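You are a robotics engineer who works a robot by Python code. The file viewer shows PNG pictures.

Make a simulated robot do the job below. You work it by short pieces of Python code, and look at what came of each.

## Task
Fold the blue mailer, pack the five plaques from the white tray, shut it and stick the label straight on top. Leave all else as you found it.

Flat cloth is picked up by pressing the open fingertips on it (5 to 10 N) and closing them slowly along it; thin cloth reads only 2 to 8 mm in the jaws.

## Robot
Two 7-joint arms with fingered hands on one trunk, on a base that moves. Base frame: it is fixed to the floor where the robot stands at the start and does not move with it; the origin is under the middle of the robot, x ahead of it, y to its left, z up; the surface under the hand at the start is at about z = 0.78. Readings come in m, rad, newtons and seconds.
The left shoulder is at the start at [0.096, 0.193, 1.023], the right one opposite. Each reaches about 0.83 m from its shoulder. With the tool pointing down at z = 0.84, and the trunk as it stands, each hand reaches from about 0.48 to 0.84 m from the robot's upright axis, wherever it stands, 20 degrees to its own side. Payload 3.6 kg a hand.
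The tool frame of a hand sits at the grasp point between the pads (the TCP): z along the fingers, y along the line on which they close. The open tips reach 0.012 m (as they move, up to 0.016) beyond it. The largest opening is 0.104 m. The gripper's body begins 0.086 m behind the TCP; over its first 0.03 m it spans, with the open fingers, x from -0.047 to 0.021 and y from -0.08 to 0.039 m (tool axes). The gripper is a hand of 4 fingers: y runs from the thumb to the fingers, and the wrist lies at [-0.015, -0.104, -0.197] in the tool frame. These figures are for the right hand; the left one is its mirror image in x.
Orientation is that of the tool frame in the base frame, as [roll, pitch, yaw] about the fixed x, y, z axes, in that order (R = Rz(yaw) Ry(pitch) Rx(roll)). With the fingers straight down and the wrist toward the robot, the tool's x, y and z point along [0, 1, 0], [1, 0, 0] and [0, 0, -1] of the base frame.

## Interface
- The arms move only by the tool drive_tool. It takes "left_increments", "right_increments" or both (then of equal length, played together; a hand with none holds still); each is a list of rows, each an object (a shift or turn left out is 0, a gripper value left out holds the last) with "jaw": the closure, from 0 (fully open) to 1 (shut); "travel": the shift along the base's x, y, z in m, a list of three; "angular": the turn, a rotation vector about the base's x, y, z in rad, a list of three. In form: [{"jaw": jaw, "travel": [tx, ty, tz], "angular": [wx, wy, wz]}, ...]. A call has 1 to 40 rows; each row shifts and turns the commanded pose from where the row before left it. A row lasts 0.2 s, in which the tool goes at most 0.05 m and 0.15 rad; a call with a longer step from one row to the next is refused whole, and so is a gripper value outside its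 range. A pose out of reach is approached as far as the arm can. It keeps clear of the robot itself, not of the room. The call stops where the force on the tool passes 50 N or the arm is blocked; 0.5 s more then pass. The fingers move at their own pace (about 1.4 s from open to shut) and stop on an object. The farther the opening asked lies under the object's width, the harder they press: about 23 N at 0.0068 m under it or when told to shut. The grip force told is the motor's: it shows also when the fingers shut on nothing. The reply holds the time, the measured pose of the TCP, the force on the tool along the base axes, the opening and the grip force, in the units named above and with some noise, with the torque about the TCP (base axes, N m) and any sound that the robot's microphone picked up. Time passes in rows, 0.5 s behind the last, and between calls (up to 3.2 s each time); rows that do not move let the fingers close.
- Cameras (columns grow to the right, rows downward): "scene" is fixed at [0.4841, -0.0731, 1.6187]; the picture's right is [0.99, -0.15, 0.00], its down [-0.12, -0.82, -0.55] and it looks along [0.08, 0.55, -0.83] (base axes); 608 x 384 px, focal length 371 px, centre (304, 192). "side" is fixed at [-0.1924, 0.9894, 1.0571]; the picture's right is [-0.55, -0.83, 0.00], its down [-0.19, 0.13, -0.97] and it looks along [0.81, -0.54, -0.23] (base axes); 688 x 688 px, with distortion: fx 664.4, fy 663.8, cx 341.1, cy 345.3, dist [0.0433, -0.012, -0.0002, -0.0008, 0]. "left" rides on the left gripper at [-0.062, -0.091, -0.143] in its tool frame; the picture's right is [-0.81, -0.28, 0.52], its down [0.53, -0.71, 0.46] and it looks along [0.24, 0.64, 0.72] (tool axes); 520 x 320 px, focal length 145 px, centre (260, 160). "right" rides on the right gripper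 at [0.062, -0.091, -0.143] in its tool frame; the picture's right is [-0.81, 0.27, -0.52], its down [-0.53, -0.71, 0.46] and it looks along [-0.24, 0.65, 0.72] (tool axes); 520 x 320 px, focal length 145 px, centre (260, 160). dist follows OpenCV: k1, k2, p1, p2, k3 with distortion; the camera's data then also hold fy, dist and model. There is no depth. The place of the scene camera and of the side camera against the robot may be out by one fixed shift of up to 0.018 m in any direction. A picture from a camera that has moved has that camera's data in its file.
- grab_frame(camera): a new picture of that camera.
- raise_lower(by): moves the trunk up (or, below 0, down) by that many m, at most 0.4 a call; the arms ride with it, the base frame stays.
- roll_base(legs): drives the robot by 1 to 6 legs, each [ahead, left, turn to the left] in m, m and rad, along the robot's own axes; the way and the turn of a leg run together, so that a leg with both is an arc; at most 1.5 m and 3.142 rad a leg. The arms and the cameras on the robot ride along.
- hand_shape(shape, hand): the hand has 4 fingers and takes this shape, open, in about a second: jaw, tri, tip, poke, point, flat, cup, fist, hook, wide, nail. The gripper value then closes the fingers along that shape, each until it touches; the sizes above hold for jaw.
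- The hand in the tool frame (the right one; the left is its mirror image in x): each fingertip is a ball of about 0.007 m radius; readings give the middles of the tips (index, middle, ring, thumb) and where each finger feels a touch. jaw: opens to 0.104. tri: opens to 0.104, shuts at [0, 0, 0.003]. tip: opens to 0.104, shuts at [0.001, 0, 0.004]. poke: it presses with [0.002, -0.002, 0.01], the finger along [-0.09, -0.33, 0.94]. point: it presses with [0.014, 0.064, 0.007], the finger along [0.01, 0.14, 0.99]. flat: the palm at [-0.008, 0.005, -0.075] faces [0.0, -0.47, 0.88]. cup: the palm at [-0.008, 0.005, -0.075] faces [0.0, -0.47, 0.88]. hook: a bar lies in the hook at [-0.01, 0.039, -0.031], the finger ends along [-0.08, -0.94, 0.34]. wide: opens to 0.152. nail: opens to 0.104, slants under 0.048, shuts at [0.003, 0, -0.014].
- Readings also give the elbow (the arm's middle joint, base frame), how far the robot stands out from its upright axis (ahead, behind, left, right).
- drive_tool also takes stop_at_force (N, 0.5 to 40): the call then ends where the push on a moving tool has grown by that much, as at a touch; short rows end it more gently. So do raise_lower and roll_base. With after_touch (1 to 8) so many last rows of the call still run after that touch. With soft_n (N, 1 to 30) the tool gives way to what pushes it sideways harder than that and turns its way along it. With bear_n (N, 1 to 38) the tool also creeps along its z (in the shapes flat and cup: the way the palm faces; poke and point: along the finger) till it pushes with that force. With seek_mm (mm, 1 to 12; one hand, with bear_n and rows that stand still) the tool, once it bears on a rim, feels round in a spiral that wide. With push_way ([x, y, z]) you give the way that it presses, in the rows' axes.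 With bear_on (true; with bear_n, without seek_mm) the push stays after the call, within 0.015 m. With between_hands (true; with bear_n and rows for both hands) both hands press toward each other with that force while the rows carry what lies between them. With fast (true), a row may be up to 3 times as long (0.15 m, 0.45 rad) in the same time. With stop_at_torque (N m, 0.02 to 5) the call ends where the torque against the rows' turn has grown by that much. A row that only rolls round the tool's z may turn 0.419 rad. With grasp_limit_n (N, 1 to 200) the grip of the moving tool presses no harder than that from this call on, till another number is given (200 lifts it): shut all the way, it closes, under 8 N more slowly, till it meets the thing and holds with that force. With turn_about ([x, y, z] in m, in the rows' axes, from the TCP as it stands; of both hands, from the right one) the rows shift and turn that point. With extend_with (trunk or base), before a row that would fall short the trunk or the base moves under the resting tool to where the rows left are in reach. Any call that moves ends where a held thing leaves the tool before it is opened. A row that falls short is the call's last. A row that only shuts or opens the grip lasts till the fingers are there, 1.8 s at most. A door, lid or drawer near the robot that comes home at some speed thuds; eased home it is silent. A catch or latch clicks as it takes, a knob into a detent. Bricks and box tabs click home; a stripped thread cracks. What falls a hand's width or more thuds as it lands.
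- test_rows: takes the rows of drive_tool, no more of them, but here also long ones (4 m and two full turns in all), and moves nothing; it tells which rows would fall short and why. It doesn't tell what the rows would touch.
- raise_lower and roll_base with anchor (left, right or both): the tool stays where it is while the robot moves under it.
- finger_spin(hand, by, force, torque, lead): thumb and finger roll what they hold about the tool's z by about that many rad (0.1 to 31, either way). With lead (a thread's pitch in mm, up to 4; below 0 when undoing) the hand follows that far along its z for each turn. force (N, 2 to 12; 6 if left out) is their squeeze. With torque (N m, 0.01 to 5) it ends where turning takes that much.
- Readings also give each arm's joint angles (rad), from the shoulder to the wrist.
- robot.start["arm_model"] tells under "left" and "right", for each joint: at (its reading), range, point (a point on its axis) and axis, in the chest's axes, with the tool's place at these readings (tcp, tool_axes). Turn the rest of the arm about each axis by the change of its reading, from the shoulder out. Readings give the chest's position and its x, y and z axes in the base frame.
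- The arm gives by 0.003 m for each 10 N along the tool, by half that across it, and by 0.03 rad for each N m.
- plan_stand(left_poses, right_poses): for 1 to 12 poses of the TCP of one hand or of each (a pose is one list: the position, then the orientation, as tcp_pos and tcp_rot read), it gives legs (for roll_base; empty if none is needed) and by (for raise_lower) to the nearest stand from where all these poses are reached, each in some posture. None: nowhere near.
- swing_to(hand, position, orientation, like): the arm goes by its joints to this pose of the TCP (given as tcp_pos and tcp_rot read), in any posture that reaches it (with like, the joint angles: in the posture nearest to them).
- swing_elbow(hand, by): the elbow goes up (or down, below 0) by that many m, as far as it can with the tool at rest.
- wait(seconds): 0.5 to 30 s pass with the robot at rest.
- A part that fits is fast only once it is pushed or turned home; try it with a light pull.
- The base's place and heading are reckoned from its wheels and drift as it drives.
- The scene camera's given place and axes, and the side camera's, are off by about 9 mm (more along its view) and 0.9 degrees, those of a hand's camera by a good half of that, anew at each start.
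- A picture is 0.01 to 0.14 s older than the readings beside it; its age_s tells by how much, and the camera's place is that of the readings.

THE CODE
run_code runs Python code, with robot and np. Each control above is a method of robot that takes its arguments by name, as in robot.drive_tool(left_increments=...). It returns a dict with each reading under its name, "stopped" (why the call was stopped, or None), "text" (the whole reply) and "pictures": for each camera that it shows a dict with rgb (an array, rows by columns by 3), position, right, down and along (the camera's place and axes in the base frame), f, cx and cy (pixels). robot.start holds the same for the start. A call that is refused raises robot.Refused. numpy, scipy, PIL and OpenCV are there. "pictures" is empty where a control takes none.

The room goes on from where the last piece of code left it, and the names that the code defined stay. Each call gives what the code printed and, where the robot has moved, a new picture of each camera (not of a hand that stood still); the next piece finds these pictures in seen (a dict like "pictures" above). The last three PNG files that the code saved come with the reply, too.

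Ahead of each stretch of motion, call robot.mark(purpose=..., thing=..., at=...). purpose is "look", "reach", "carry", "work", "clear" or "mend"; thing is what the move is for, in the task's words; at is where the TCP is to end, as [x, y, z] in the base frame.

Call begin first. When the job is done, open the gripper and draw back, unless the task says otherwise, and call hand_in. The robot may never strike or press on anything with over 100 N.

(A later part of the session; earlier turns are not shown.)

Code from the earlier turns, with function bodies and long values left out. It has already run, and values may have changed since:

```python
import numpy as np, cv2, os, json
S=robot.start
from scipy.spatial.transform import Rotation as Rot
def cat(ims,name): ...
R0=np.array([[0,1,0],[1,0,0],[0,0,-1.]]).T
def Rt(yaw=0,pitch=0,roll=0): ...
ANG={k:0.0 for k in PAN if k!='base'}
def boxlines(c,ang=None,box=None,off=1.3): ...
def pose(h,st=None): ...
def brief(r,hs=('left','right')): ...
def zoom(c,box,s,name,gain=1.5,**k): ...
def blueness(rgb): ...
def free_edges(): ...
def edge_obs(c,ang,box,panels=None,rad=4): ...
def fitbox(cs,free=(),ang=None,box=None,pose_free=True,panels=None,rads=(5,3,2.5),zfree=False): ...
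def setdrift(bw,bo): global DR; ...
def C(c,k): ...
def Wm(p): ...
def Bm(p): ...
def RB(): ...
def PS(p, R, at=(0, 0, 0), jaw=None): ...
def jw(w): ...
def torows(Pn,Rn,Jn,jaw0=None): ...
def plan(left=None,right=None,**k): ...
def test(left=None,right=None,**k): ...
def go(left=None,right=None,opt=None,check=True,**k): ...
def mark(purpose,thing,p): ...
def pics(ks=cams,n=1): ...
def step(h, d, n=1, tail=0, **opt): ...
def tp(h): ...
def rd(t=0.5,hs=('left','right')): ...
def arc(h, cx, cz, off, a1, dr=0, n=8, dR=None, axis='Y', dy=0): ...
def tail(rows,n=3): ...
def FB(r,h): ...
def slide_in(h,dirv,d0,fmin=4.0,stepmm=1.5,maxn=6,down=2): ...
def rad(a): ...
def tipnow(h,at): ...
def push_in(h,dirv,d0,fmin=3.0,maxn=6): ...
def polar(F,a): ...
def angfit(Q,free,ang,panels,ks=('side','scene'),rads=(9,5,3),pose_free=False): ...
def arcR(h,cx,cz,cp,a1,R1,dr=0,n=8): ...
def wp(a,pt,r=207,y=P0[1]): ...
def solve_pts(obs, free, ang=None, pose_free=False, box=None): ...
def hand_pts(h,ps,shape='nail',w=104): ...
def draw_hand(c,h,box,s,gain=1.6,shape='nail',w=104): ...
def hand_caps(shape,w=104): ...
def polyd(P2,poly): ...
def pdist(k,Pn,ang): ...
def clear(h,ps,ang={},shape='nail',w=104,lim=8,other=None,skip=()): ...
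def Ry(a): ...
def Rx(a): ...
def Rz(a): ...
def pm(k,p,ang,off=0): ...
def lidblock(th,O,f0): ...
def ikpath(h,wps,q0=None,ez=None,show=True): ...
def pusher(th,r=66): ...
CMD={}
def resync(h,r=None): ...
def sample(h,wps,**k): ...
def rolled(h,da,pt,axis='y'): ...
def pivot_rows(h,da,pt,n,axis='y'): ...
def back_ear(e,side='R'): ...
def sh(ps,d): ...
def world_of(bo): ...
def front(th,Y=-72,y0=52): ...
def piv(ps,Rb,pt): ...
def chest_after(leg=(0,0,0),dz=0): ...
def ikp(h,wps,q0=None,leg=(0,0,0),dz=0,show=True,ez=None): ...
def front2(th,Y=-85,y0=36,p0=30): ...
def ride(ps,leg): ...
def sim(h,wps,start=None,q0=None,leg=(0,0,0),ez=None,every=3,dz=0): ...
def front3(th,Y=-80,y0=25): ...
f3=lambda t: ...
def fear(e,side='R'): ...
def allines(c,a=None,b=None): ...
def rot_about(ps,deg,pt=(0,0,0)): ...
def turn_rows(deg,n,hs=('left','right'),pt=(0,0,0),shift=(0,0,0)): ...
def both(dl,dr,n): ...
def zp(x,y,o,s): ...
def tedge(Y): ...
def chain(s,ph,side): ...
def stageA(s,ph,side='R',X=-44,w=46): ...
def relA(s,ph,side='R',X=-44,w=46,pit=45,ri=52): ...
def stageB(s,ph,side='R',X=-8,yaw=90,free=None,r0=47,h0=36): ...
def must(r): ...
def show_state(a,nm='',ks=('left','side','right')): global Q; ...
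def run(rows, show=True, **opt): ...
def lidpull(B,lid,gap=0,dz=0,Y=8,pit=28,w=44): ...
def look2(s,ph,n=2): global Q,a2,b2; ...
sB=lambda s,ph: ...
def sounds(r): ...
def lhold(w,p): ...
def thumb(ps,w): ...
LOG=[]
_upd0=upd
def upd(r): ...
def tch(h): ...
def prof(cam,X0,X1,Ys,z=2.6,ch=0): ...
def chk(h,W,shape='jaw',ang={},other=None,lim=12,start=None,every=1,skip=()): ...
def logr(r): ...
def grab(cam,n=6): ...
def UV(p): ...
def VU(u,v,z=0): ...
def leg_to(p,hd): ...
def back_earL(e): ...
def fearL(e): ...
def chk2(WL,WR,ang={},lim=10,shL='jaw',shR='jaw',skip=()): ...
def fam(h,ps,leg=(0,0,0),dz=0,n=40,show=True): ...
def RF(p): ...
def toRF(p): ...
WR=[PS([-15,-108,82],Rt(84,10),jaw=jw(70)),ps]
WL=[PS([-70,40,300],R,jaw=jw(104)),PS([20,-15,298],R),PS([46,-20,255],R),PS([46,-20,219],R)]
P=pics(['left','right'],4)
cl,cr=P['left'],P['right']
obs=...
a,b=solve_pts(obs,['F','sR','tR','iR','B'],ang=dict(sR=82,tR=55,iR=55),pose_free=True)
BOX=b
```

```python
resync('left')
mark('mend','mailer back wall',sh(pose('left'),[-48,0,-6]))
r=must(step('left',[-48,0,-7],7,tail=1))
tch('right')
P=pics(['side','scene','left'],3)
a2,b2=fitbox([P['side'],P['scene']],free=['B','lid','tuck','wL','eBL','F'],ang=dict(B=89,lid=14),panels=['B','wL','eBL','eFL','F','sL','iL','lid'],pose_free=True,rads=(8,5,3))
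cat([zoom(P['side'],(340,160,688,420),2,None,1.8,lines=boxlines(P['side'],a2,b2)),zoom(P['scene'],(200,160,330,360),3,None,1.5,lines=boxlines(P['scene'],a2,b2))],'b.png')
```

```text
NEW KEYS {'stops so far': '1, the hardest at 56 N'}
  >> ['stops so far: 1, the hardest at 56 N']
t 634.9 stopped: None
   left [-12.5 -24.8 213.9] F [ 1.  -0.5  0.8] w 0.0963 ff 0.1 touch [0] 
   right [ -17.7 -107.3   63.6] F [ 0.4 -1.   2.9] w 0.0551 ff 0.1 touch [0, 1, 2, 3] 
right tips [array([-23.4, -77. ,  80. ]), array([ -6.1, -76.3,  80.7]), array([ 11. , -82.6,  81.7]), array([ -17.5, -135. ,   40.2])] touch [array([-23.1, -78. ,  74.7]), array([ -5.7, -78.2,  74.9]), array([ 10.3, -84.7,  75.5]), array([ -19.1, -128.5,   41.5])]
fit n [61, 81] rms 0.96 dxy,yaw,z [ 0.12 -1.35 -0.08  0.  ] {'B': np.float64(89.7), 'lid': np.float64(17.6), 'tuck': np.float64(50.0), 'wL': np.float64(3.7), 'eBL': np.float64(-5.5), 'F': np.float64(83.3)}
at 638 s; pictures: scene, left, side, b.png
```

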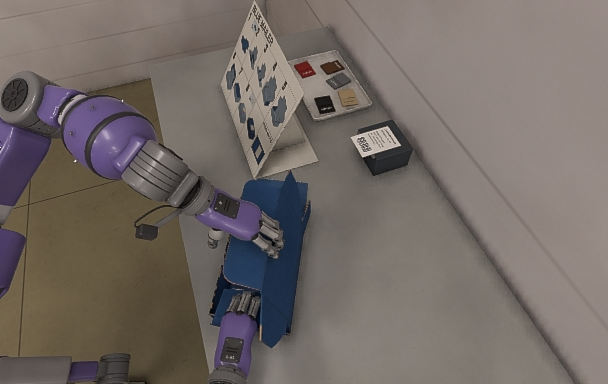

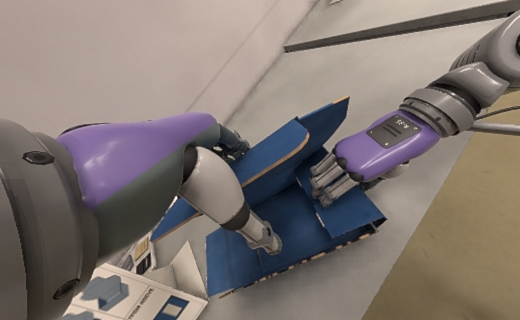

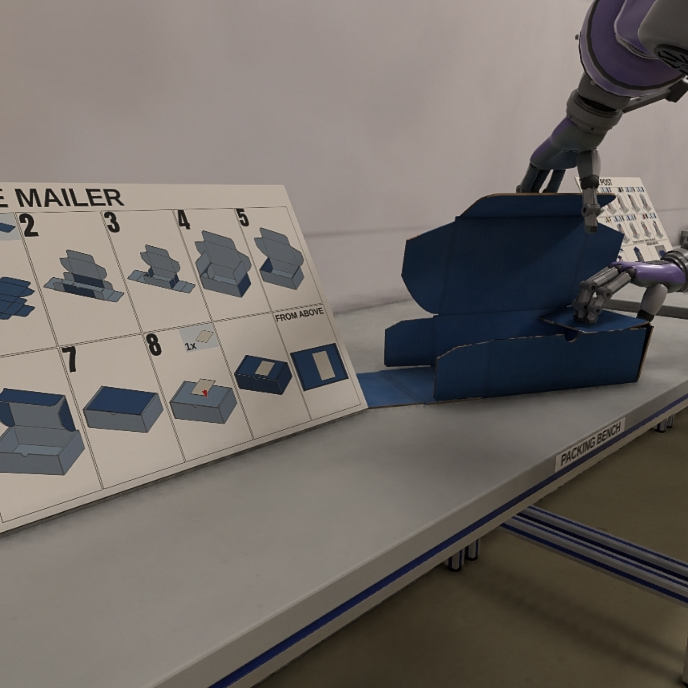

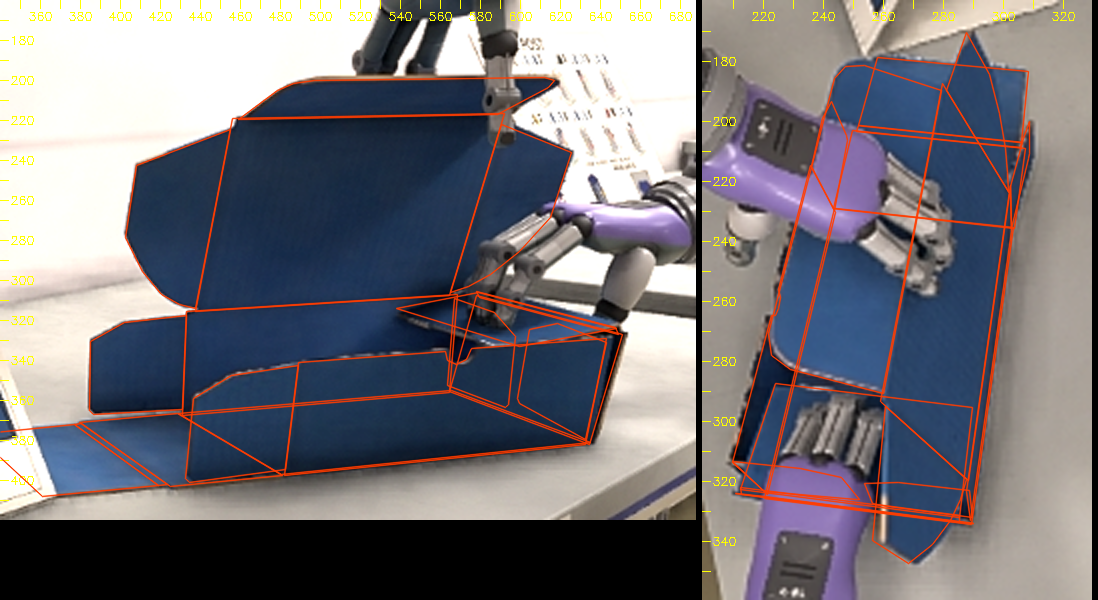

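```python
BOX=dict(c=BOX['c']+np.array([0.0001,-0.0007,0]),yaw=BOX['yaw'])
ANG.update(B=87,lid=7,tuck=50,F=83.5)
def upd(r):
    LOG.append(r['text']);_upd0(r)
    new=[k for k in r if k not in S and not any(s in k for s in('joints allow','mean force','_touch','still pressing','stops so far','stopped in'))]
    if new:print('  NEW KEYS',{k:r[k] for k in new})
    logr(r)
S['stops so far']=None
R=Rt(0,0)
WL=[PS([40,-22,220],R),PS([44,-18,260],R),PS([16,-5,303],R),PS([-62,4,292],R),PS([-84,6,200],R,jaw=jw(60)),PS([-82,6,100],R,jaw=jw(28)),PS([-81,6,54],R,jaw=jw(26))]
oth=hand_pts('right',pose('right'),'jaw',55)
chk('left',WL,other=oth,lim=9)
assert test(WL,None)
mark('mend','mailer front wall',WL[-1])
r=must(run(plan(WL,None)))
P=pics(['side','scene','left'],3)
a2,b2=fitbox([P['side'],P['scene']],free=['B','lid','tuck','wL','eBL','F'],panels=['B','wL','eBL','eFL','F','sL','iL','lid'],pose_free=True,rads=(8,5,3))
zoom(P['left'],(150,40,450,280),4,'a.png',2.0,lines=allines(P['left'],a2))
tch('left');tch('right')
```

```text
0 [-13. -23. 216.] ['f-tuck -8']
   1 [ 14. -23. 217.] ['f-lid -7', 'f-tuck -6']
   17 [-81.   6.  54.] ['th-F 8']
17 rows: ['every row is in reach']
t 644.1 stopped: None
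   left [-80.3   5.4  53.1] F [-0.2 -0.1 -0.4] w 0.0268 ff 0.0 touch [] 
   right [ -17.7 -107.    62.4] F [1.3 0.5 0. ] w 0.0516 ff 2.0 touch [0, 1, 3] 
fit n [60, 94] rms 0.84 dxy,yaw,z [0.64 3.22 0.23 0.  ] {'B': np.float64(84.9), 'lid': np.float64(3.3), 'tuck': np.float64(50.0), 'wL': np.float64(12.2), 'eBL': np.float64(2.7), 'F': np.float64(84.3)}
left tips [array([-63.1,  -1. ,  49.7]), array([-60.6,  15.8,  49.1]), array([-59.2,  32.5,  52.6]), array([-98.8,   5.5,  51. ])] touch []
right tips [array([-23.1, -78.5,  77.2]), array([ -7. , -78.5,  78.2]), array([ 10.7, -82.8,  79.8]), array([ -17.4, -134.7,   39. ])] touch [array([-23.4, -79.9,  71.6]), array([ -5.4, -78. ,  71.6]), None, array([ -17.6, -128.3,   40.4])]
at 644 s; pictures: scene, right, left, side, a.png
```

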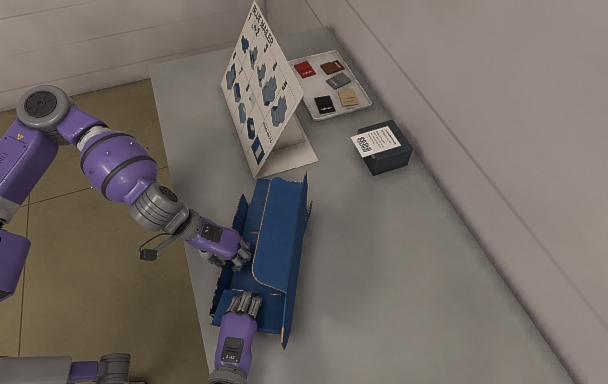

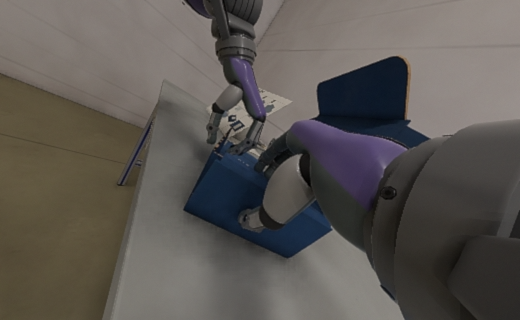

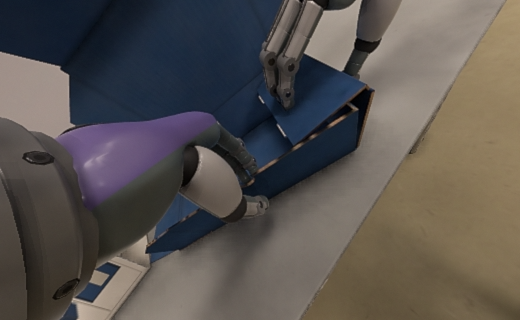

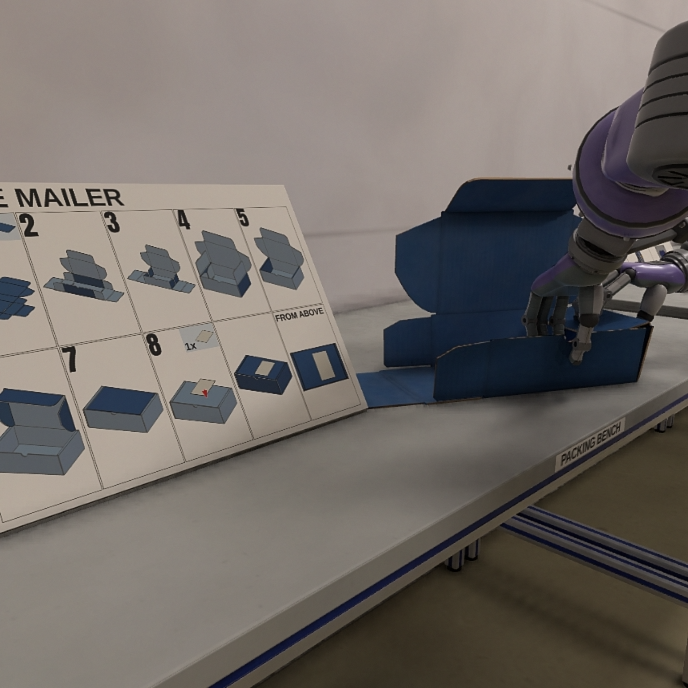

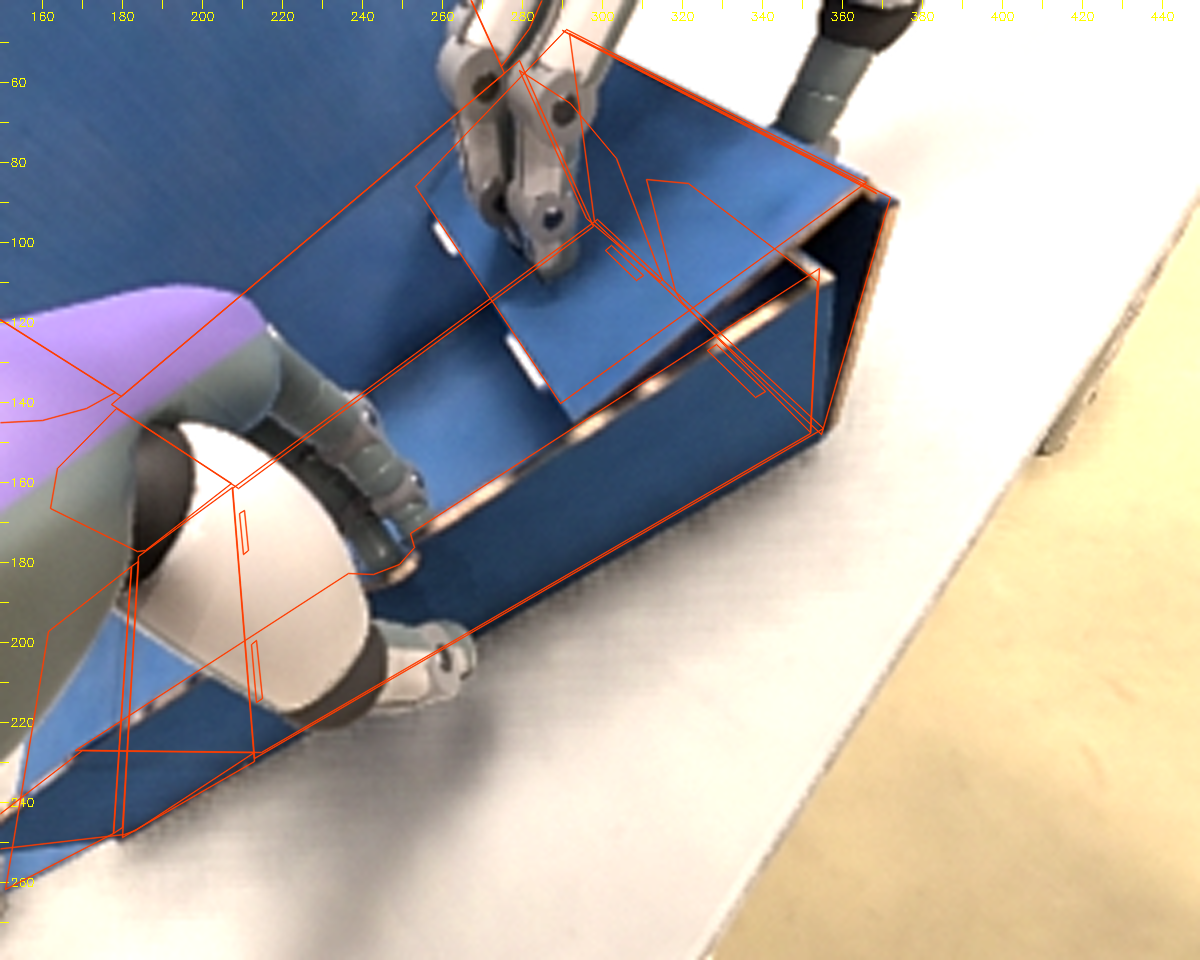

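```python
ANG.update(B=85,lid=4,sR=78,tR=52,iR=61)
def stB(s,ph,r,h,side='R',X=-14,yaw=90):
    sg=-1 if side=='R' else 1;ang=chain(s,ph,side)
    f=pm('i'+side,[X,sg*(204+r)],ang,-8.0);t=pm('s'+side,[X,sg*(119.5+h)],ang,-8.0)
    d=f-t;w=np.hypot(d[1],d[2])-12.5;pit=np.degrees(np.arctan2(d[2],-sg*d[1]))
    return PS(f,Rt(-sg*yaw,pit),(0,w/2+6.2,3.5),jaw=jw(w)),ang,f,w,pit,t
for a in((78,113,54,40),(83,113,53,40),(88,114,52,40),(88,130,50,39),(88.5,150,48,38),(89,170,46,37)):
    o=stB(*a);print(a,Bm(o[0][0]).round(1),o[2].round(1),o[5].round(1),round(o[3],1),round(o[4],1))
WL=[PS([-76.3,5.4,52],Rt(0,0),jaw=1.0)]
r=run(tail(plan(WL,None),3),grasp_limit_n=12)
tch('left')
WR=[stB(83,113,53,40)[0],stB(88,114,52,40)[0]]
assert test(None,WR)
mark('mend','mailer right wall',WR[-1])
r=run(tail(plan(None,WR,n=5),2))
tch('right')
c=C(grab('left',4),'left')
zoom(c,(230,30,400,180),6,'a.png',2.0,lines=allines(c,{**chain(88,114,'R'),'F':90}))
```

```text
(78, 113, 54, 40) [ -14.  -108.3   62.2] [-14.  -77.1  79.9] [ -14.  -135.6   38.8] 59.1 35.1
(83, 113, 53, 40) [ -14.  -103.6   61.1] [-14.  -71.4  76.2] [ -14.  -132.3   40. ] 58.4 30.7
(88, 114, 52, 40) [-14.  -99.   59.2] [-14.  -66.1  71.1] [ -14.  -128.9   41. ] 57.1 25.6
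(88, 130, 50, 39) [ -14.  -101.7   52.3] [-14.  -72.6  58. ] [ -14.  -128.9   40. ] 46.6 17.7
(88.5, 150, 48, 38) [ -14.  -106.6   45.4] [-14.  -83.9  44.7] [ -14.  -128.5   39.1] 32.4 7.2
(89, 170, 46, 37) [ -14. -113.   41.] [-14.  -98.3  36.8] [ -14.  -128.1   38.2] 17.4 -2.6
t 645.8 stopped: None
   left [-75.5   4.   51.1] F [-1.1  0.1  0. ] w 0.0015 ff 11.5 touch [0, 1, 2, 3] 
   right [ -17.4 -107.2   62.6] F [0.5 0.4 1. ] w 0.0526 ff 0.4 touch [0, 1, 3] 
left tips [array([-71.7,  -2.7,  48.7]), array([-72.6,  14.9,  48. ]), array([-71.5,  32.2,  50.2]), array([-85.6,   4. ,  49.7])] touch [array([-76.8,  -2.7,  47.2]), array([-76.9,  14.5,  47. ]), array([-76.5,  32.1,  50.7]), array([-78.9,   4.2,  49. ])]
3 rows: ['every row is in reach']
t 647.6 stopped: None
   left [-75.2   3.9  51.2] F [ 0.2 -0.  -0.1] w 0.0008 ff 11.9 touch [0, 1, 2, 3] 
   right [-16.6 -99.5  59.7] F [ 0.1 -0.4  0.6] w 0.057 ff 0.0 touch [0, 1, 3] 
right tips [array([-22.9, -66. ,  70.7]), array([ -5.4, -65.9,  70.1]), array([ 11.4, -70.5,  73.9]), array([ -16.2, -133. ,   40.8])] touch [array([-22. , -67.9,  63.7]), array([ -4.8, -68.7,  63.8]), None, array([ -17.6, -125.9,   42.4])]
at 648 s; pictures: scene, right, left, side, a.png
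```

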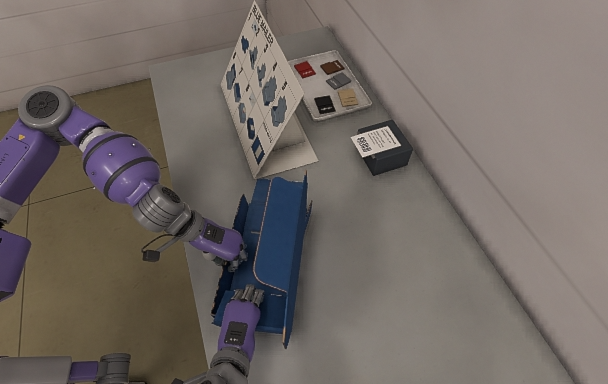

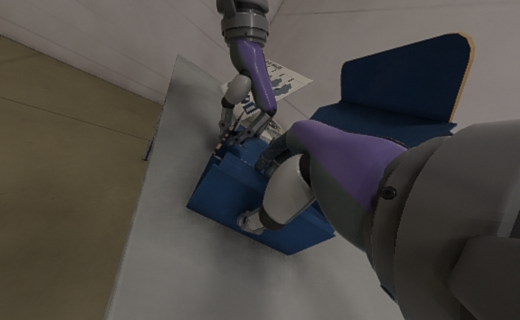

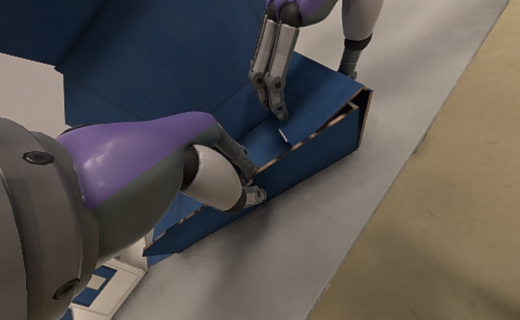

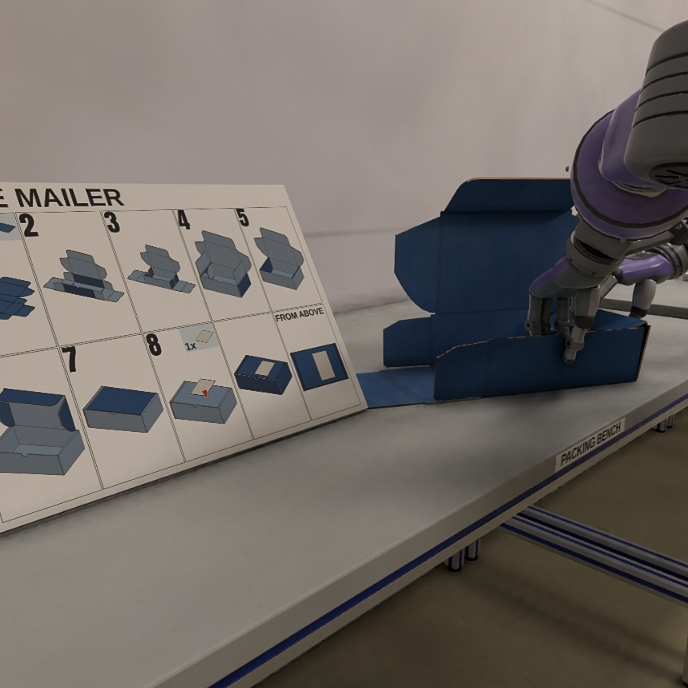

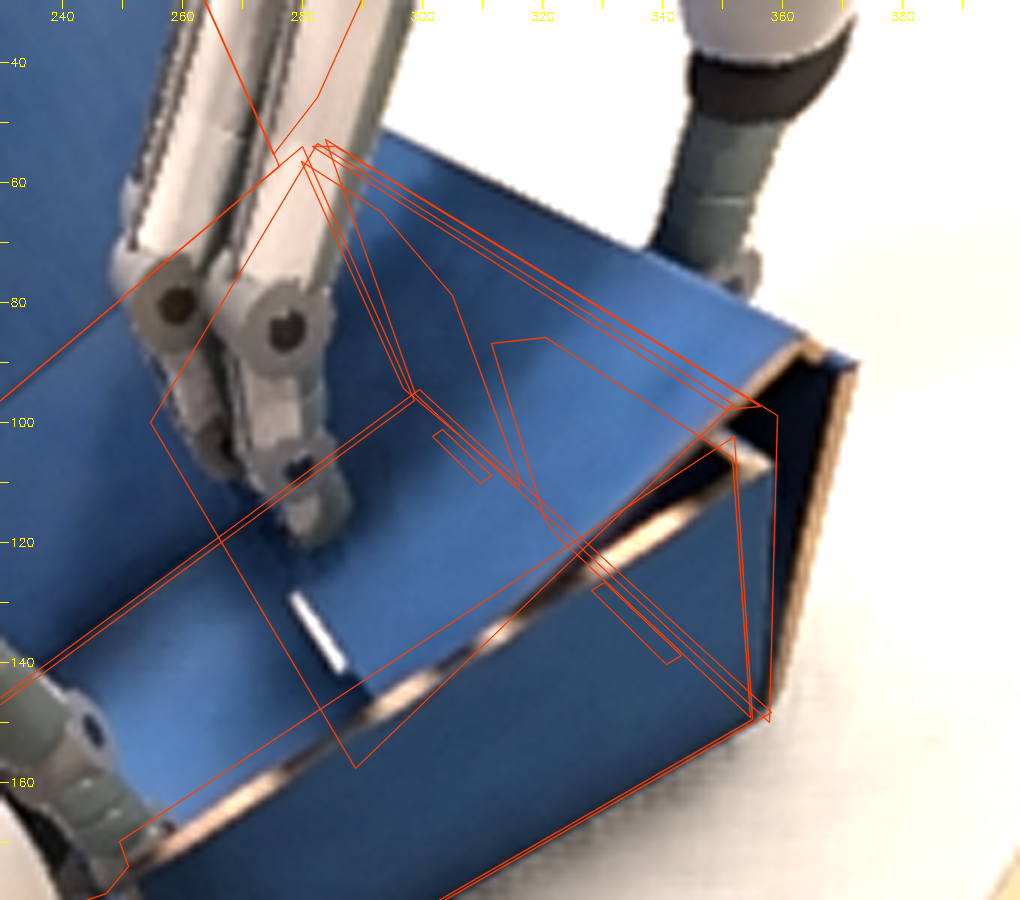

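```python
def stB(s,ph,r,h,side='R',X=-14,yaw=90,off=(0,2.5,0)):
    sg=-1 if side=='R' else 1;ang=chain(s,ph,side)
    f=pm('i'+side,[X,sg*(204+r)],ang,-8.0)+off;t=pm('s'+side,[X,sg*(119.5+h)],ang,-8.0)+off
    d=f-t;D=np.hypot(d[1],d[2]);w=max(D-15.5,0);pit=np.degrees(np.arctan2(d[2],-sg*d[1]))
    return PS((f+t)/2,Rt(-sg*yaw,pit),(0,0,3),jaw=jw(w)),ang,f,w,pit,t
o=stB(88,112,50,41);print(Bm(o[0][0]),o[2:])
WR=[o[0]];WL=[sh((*CMD['left'],None),[2,0,0])]
assert test(WL,WR)
r=run(tail(plan(WL,WR,n=4),2))
tch('right');tch('left')
c=C(grab('left',4),'left')
zoom(c,(230,30,400,180),6,'a.png',2.0,lines=allines(c,{**chain(88,112,'R'),'F':90}))
```

```text
[-14.         -97.17406647  60.51005366] (array([-14.        , -65.16471634,  73.69542523]), np.float64(53.47688074721792), np.float64(27.35926306240285), array([ -14.        , -126.42600598,   41.99582793]))
1 rows: ['every row is in reach']
t 649.2 stopped: None
   left [-74.7   5.   51.9] F [-1.   1.   0.7] w 0.0008 ff 12.0 touch [0, 1, 2, 3] 
   right [-17.3 -96.6  60. ] F [ 1.  -1.9  0.1] w 0.0463 ff 1.3 touch [3] 
right tips [array([-23. , -68.9,  68.6]), array([ -5.9, -68.9,  69.3]), array([ 11.5, -73.9,  70.3]), array([ -16.9, -125.1,   43.6])] touch [None, None, None, array([ -15.8, -117.7,   42.3])]
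left tips [array([-71. ,  -1.7,  49.5]), array([-71.8,  15.9,  48.8]), array([-71.2,  32.1,  51.9]), array([-83.2,   4.4,  50.1])] touch [array([-75.1,  -1.5,  48.2]), array([-75.7,  16. ,  47.9]), array([-76.7,  31.4,  50.9]), array([-78.1,   4.3,  49.6])]
at 649 s; pictures: scene, right, side, a.png
```

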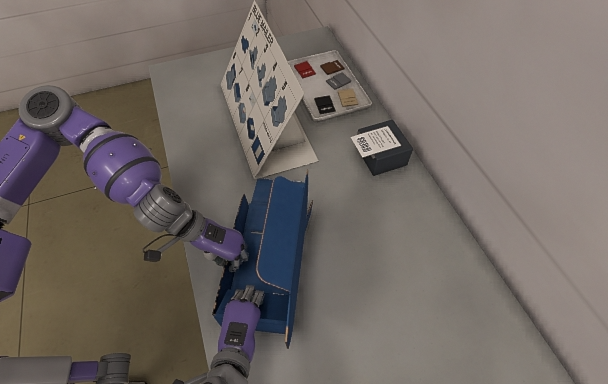

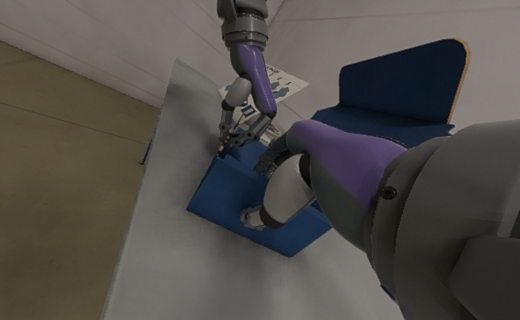

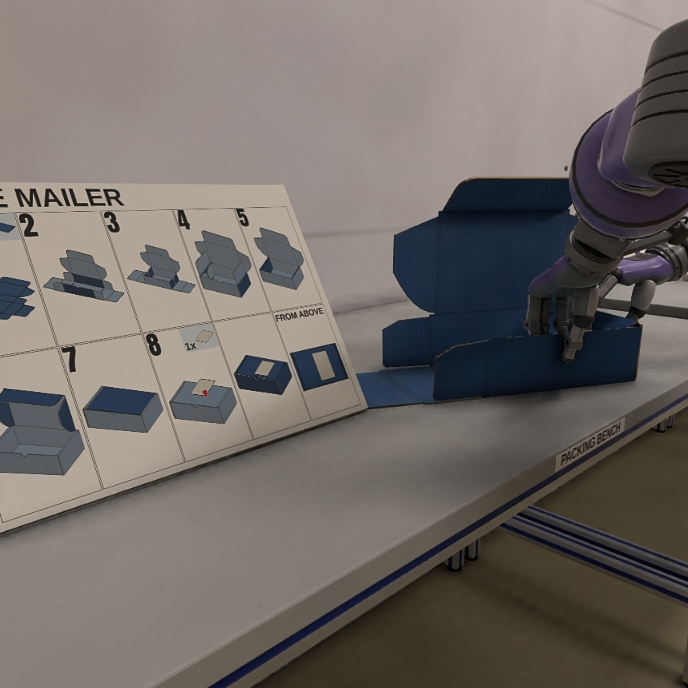

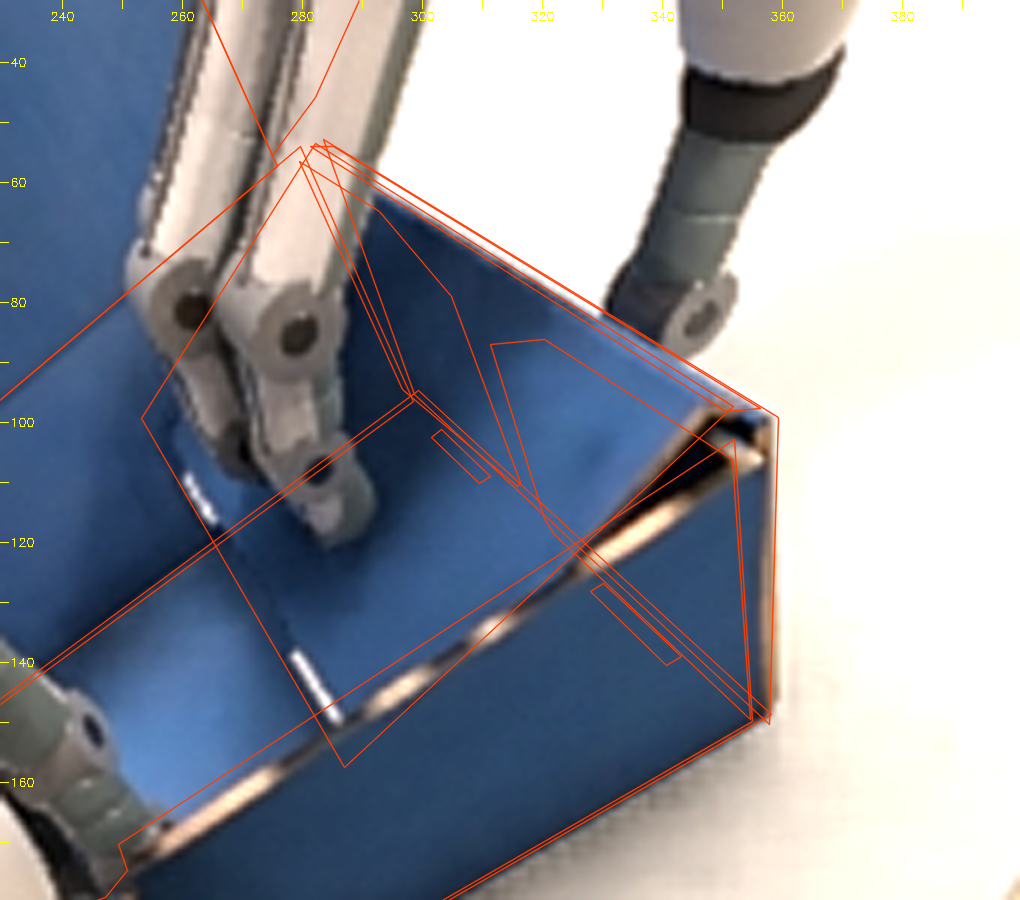

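```python
def stB(s,ph,r,h,side='R',X=-14,yaw=90,off=(0,2.5,0),dw=10):
    sg=-1 if side=='R' else 1;ang=chain(s,ph,side)
    f=pm('i'+side,[X,sg*(204+r)],ang,-8.0)+off;t=pm('s'+side,[X,sg*(119.5+h)],ang,-8.0)+off
    d=f-t;D=np.hypot(d[1],d[2]);w=max(D-dw,0);pit=np.degrees(np.arctan2(d[2],-sg*d[1]))
    return PS((f+t)/2,Rt(-sg*yaw,pit),(0,0,3),jaw=jw(w)),ang,f,w,pit,t
WR=[stB(88.5,ph,r_,h_)[0] for ph,r_,h_ in((128,48,41),(140,47,40),(152,46,39))]
print([(Bm(w[0]).round(1),round(104*(1-w[2]),1)) for w in WR])
assert test(None,WR)
r=run(tail(plan(None,WR,n=9),2),stop_at_force=8)
tch('right')
c=C(grab('left',4),'left')
zoom(c,(230,30,400,180),6,'a.png',2.0,lines=allines(c,{**chain(88.5,152,'R'),'F':90}))
```

```text
[(array([-14. , -99.2,  54.1]), 48.6), (array([ -14. , -101.8,   49.5]), 40.9), (array([ -14. , -105.2,   45.7]), 32.7)]
4 rows: ['every row is in reach']
t 652.0 stopped: None
   left [-75.1   5.2  51.4] F [-1.   1.1  0.2] w 0.0013 ff 11.8 touch [0, 1, 2, 3] 
   right [ -17.  -105.1   45.9] F [ 0.8 -1.5  0.7] w 0.0272 ff 0.9 touch [2, 3] 
right tips [array([-21.7, -85.4,  44.2]), array([ -6.3, -84.6,  45. ]), array([ 10.1, -87.2,  46.8]), array([ -16.4, -124.9,   40.6])] touch [None, None, array([ 11.2, -93.3,  45.3]), array([ -17.2, -117.8,   41.6])]
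at 652 s; pictures: scene, right, side, a.png
```

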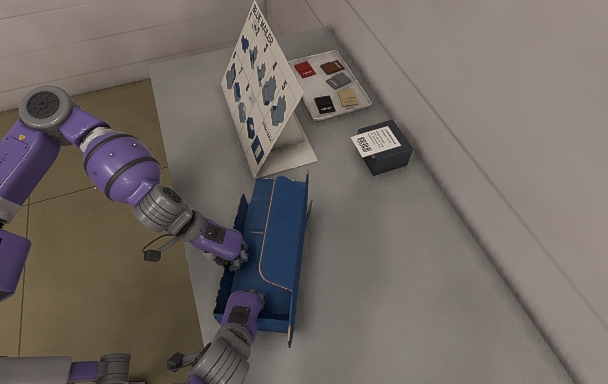

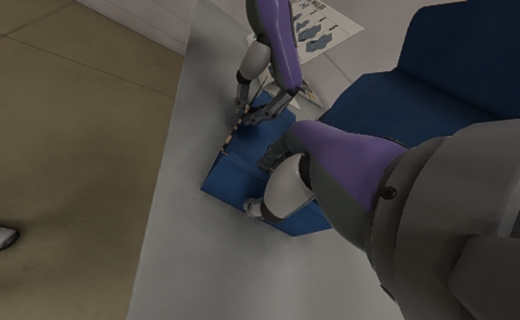

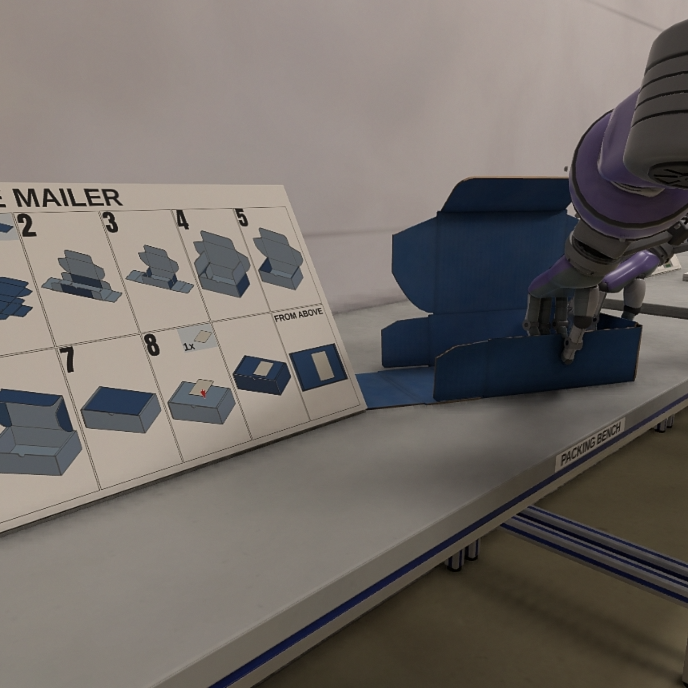

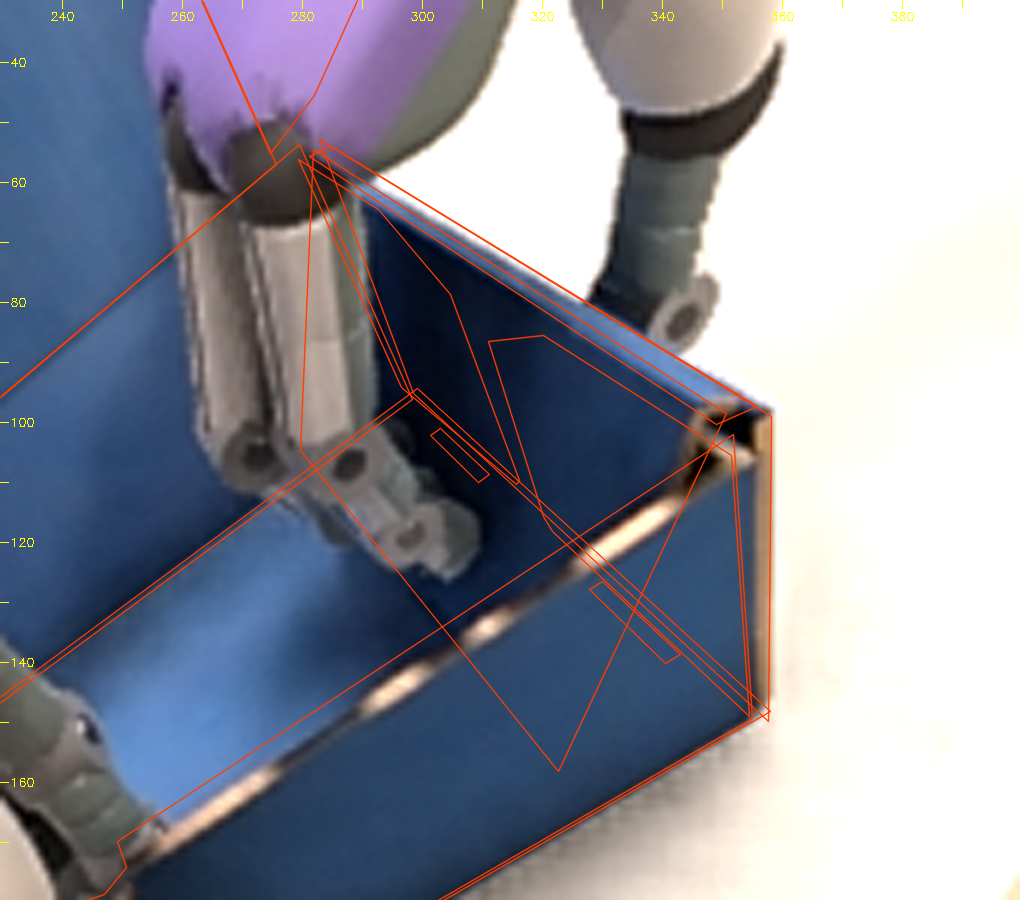

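```python
o=stB(89,168,45,38);print(Bm(o[0][0]),o[3:])
pf=PS([-14,-113.8,38],Rt(90,0),(0,0,3),jaw=1.0)
WR=[o[0],pf]
assert test(None,WR)
r=run(tail(plan(None,WR,n=8),6),grasp_limit_n=6)
tch('right')
c=C(grab('left',4),'left')
zoom(c,(270,50,380,160),9,'a.png',2.2)
```

```text
[ -14.         -110.01380484   41.81268554] (np.float64(21.172463625469483), np.float64(-1.2543273859581325), array([ -14.        , -125.66197301,   39.15459316]))
4 rows: ['every row is in reach']
t 655.8 stopped: None
   left [-74.8   5.1  51.7] F [-0.1 -0.6  0.2] w 0.0013 ff 11.9 touch [0, 1, 2, 3] 
   right [ -16.6 -114.    41.1] F [0.4 0.5 0.1] w 0.0173 ff 6.1 touch [0, 1, 3] 
right tips [array([ -22.9, -100.3,   38.1]), array([ -6.2, -99.2,  36.9]), array([ 10.9, -95.9,  41. ]), array([ -16.6, -124.7,   40.2])] touch [array([ -22. , -106.7,   38.2]), array([  -5.6, -105.3,   37.1]), None, array([ -17.4, -117.6,   39.8])]
at 656 s; pictures: scene, right, side, a.png
```

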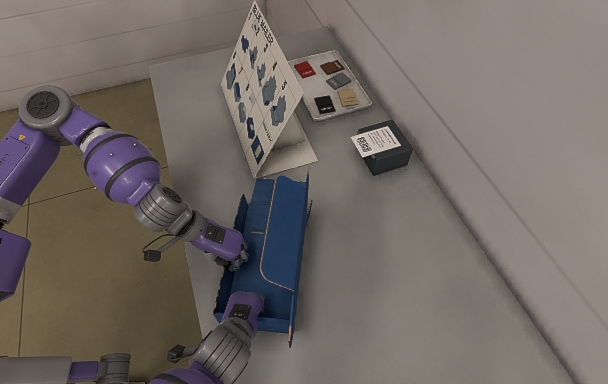

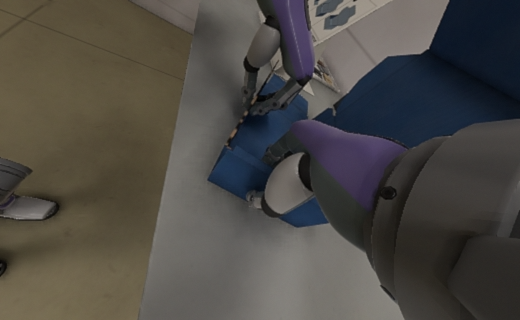

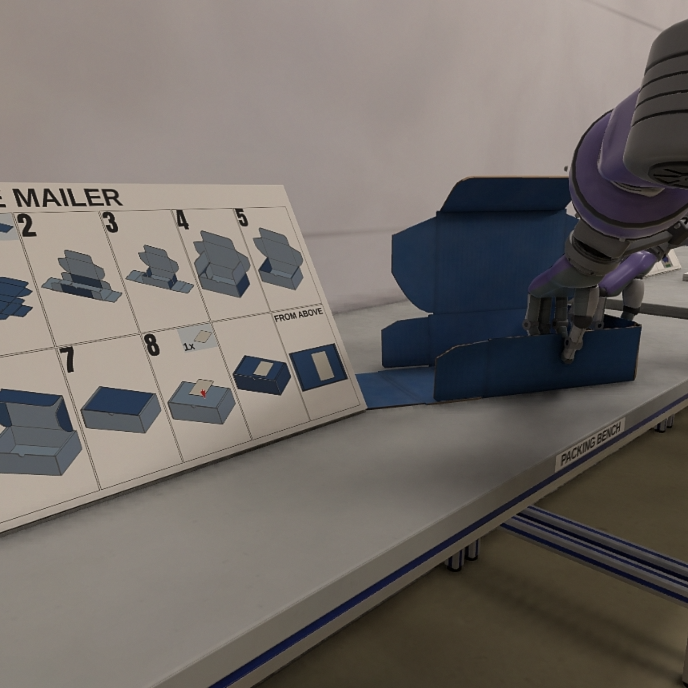

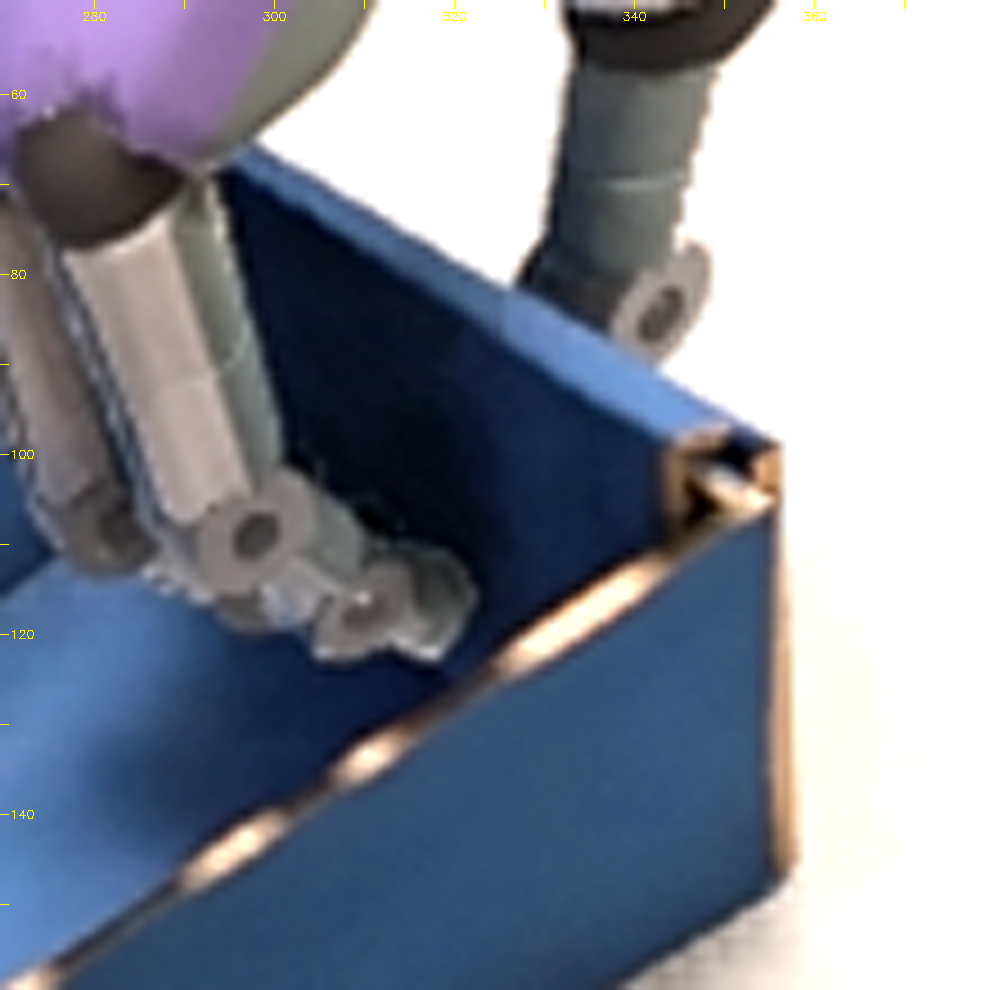

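```python
r=run({'right_increments':[dict(travel=(RB()@np.array([0,-0.0004,0])).tolist(),jaw=1.0)]+[dict(travel=[0,0,0])]*6},grasp_limit_n=12)
tch('right')
c_=C(grab('left',4),'left')
cat([zoom(c,(300,70,370,150),8,None,2.2),zoom(c_,(300,70,370,150),8,None,2.2)],'a.png')
```

```text
t 657.3 stopped: None
   left [-75.    5.4  51.8] F [-0.6  0.1  1.3] w 0.0009 ff 11.6 touch [0, 1, 2, 3] 
   right [ -16.3 -114.3   41.1] F [ 0.5 -0.2 -0.2] w 0.0114 ff 11.8 touch [0, 1, 3] 
right tips [array([ -21.7, -103.9,   36.3]), array([  -5.3, -102.1,   37.2]), array([ 10.9, -99.4,  40.8]), array([ -16.5, -122.2,   39.7])] touch [array([ -22.1, -108.3,   36.9]), array([  -5.3, -107.3,   37.1]), None, array([ -15.8, -116.8,   40. ])]
at 657 s; pictures: scene, right, side, a.png
```

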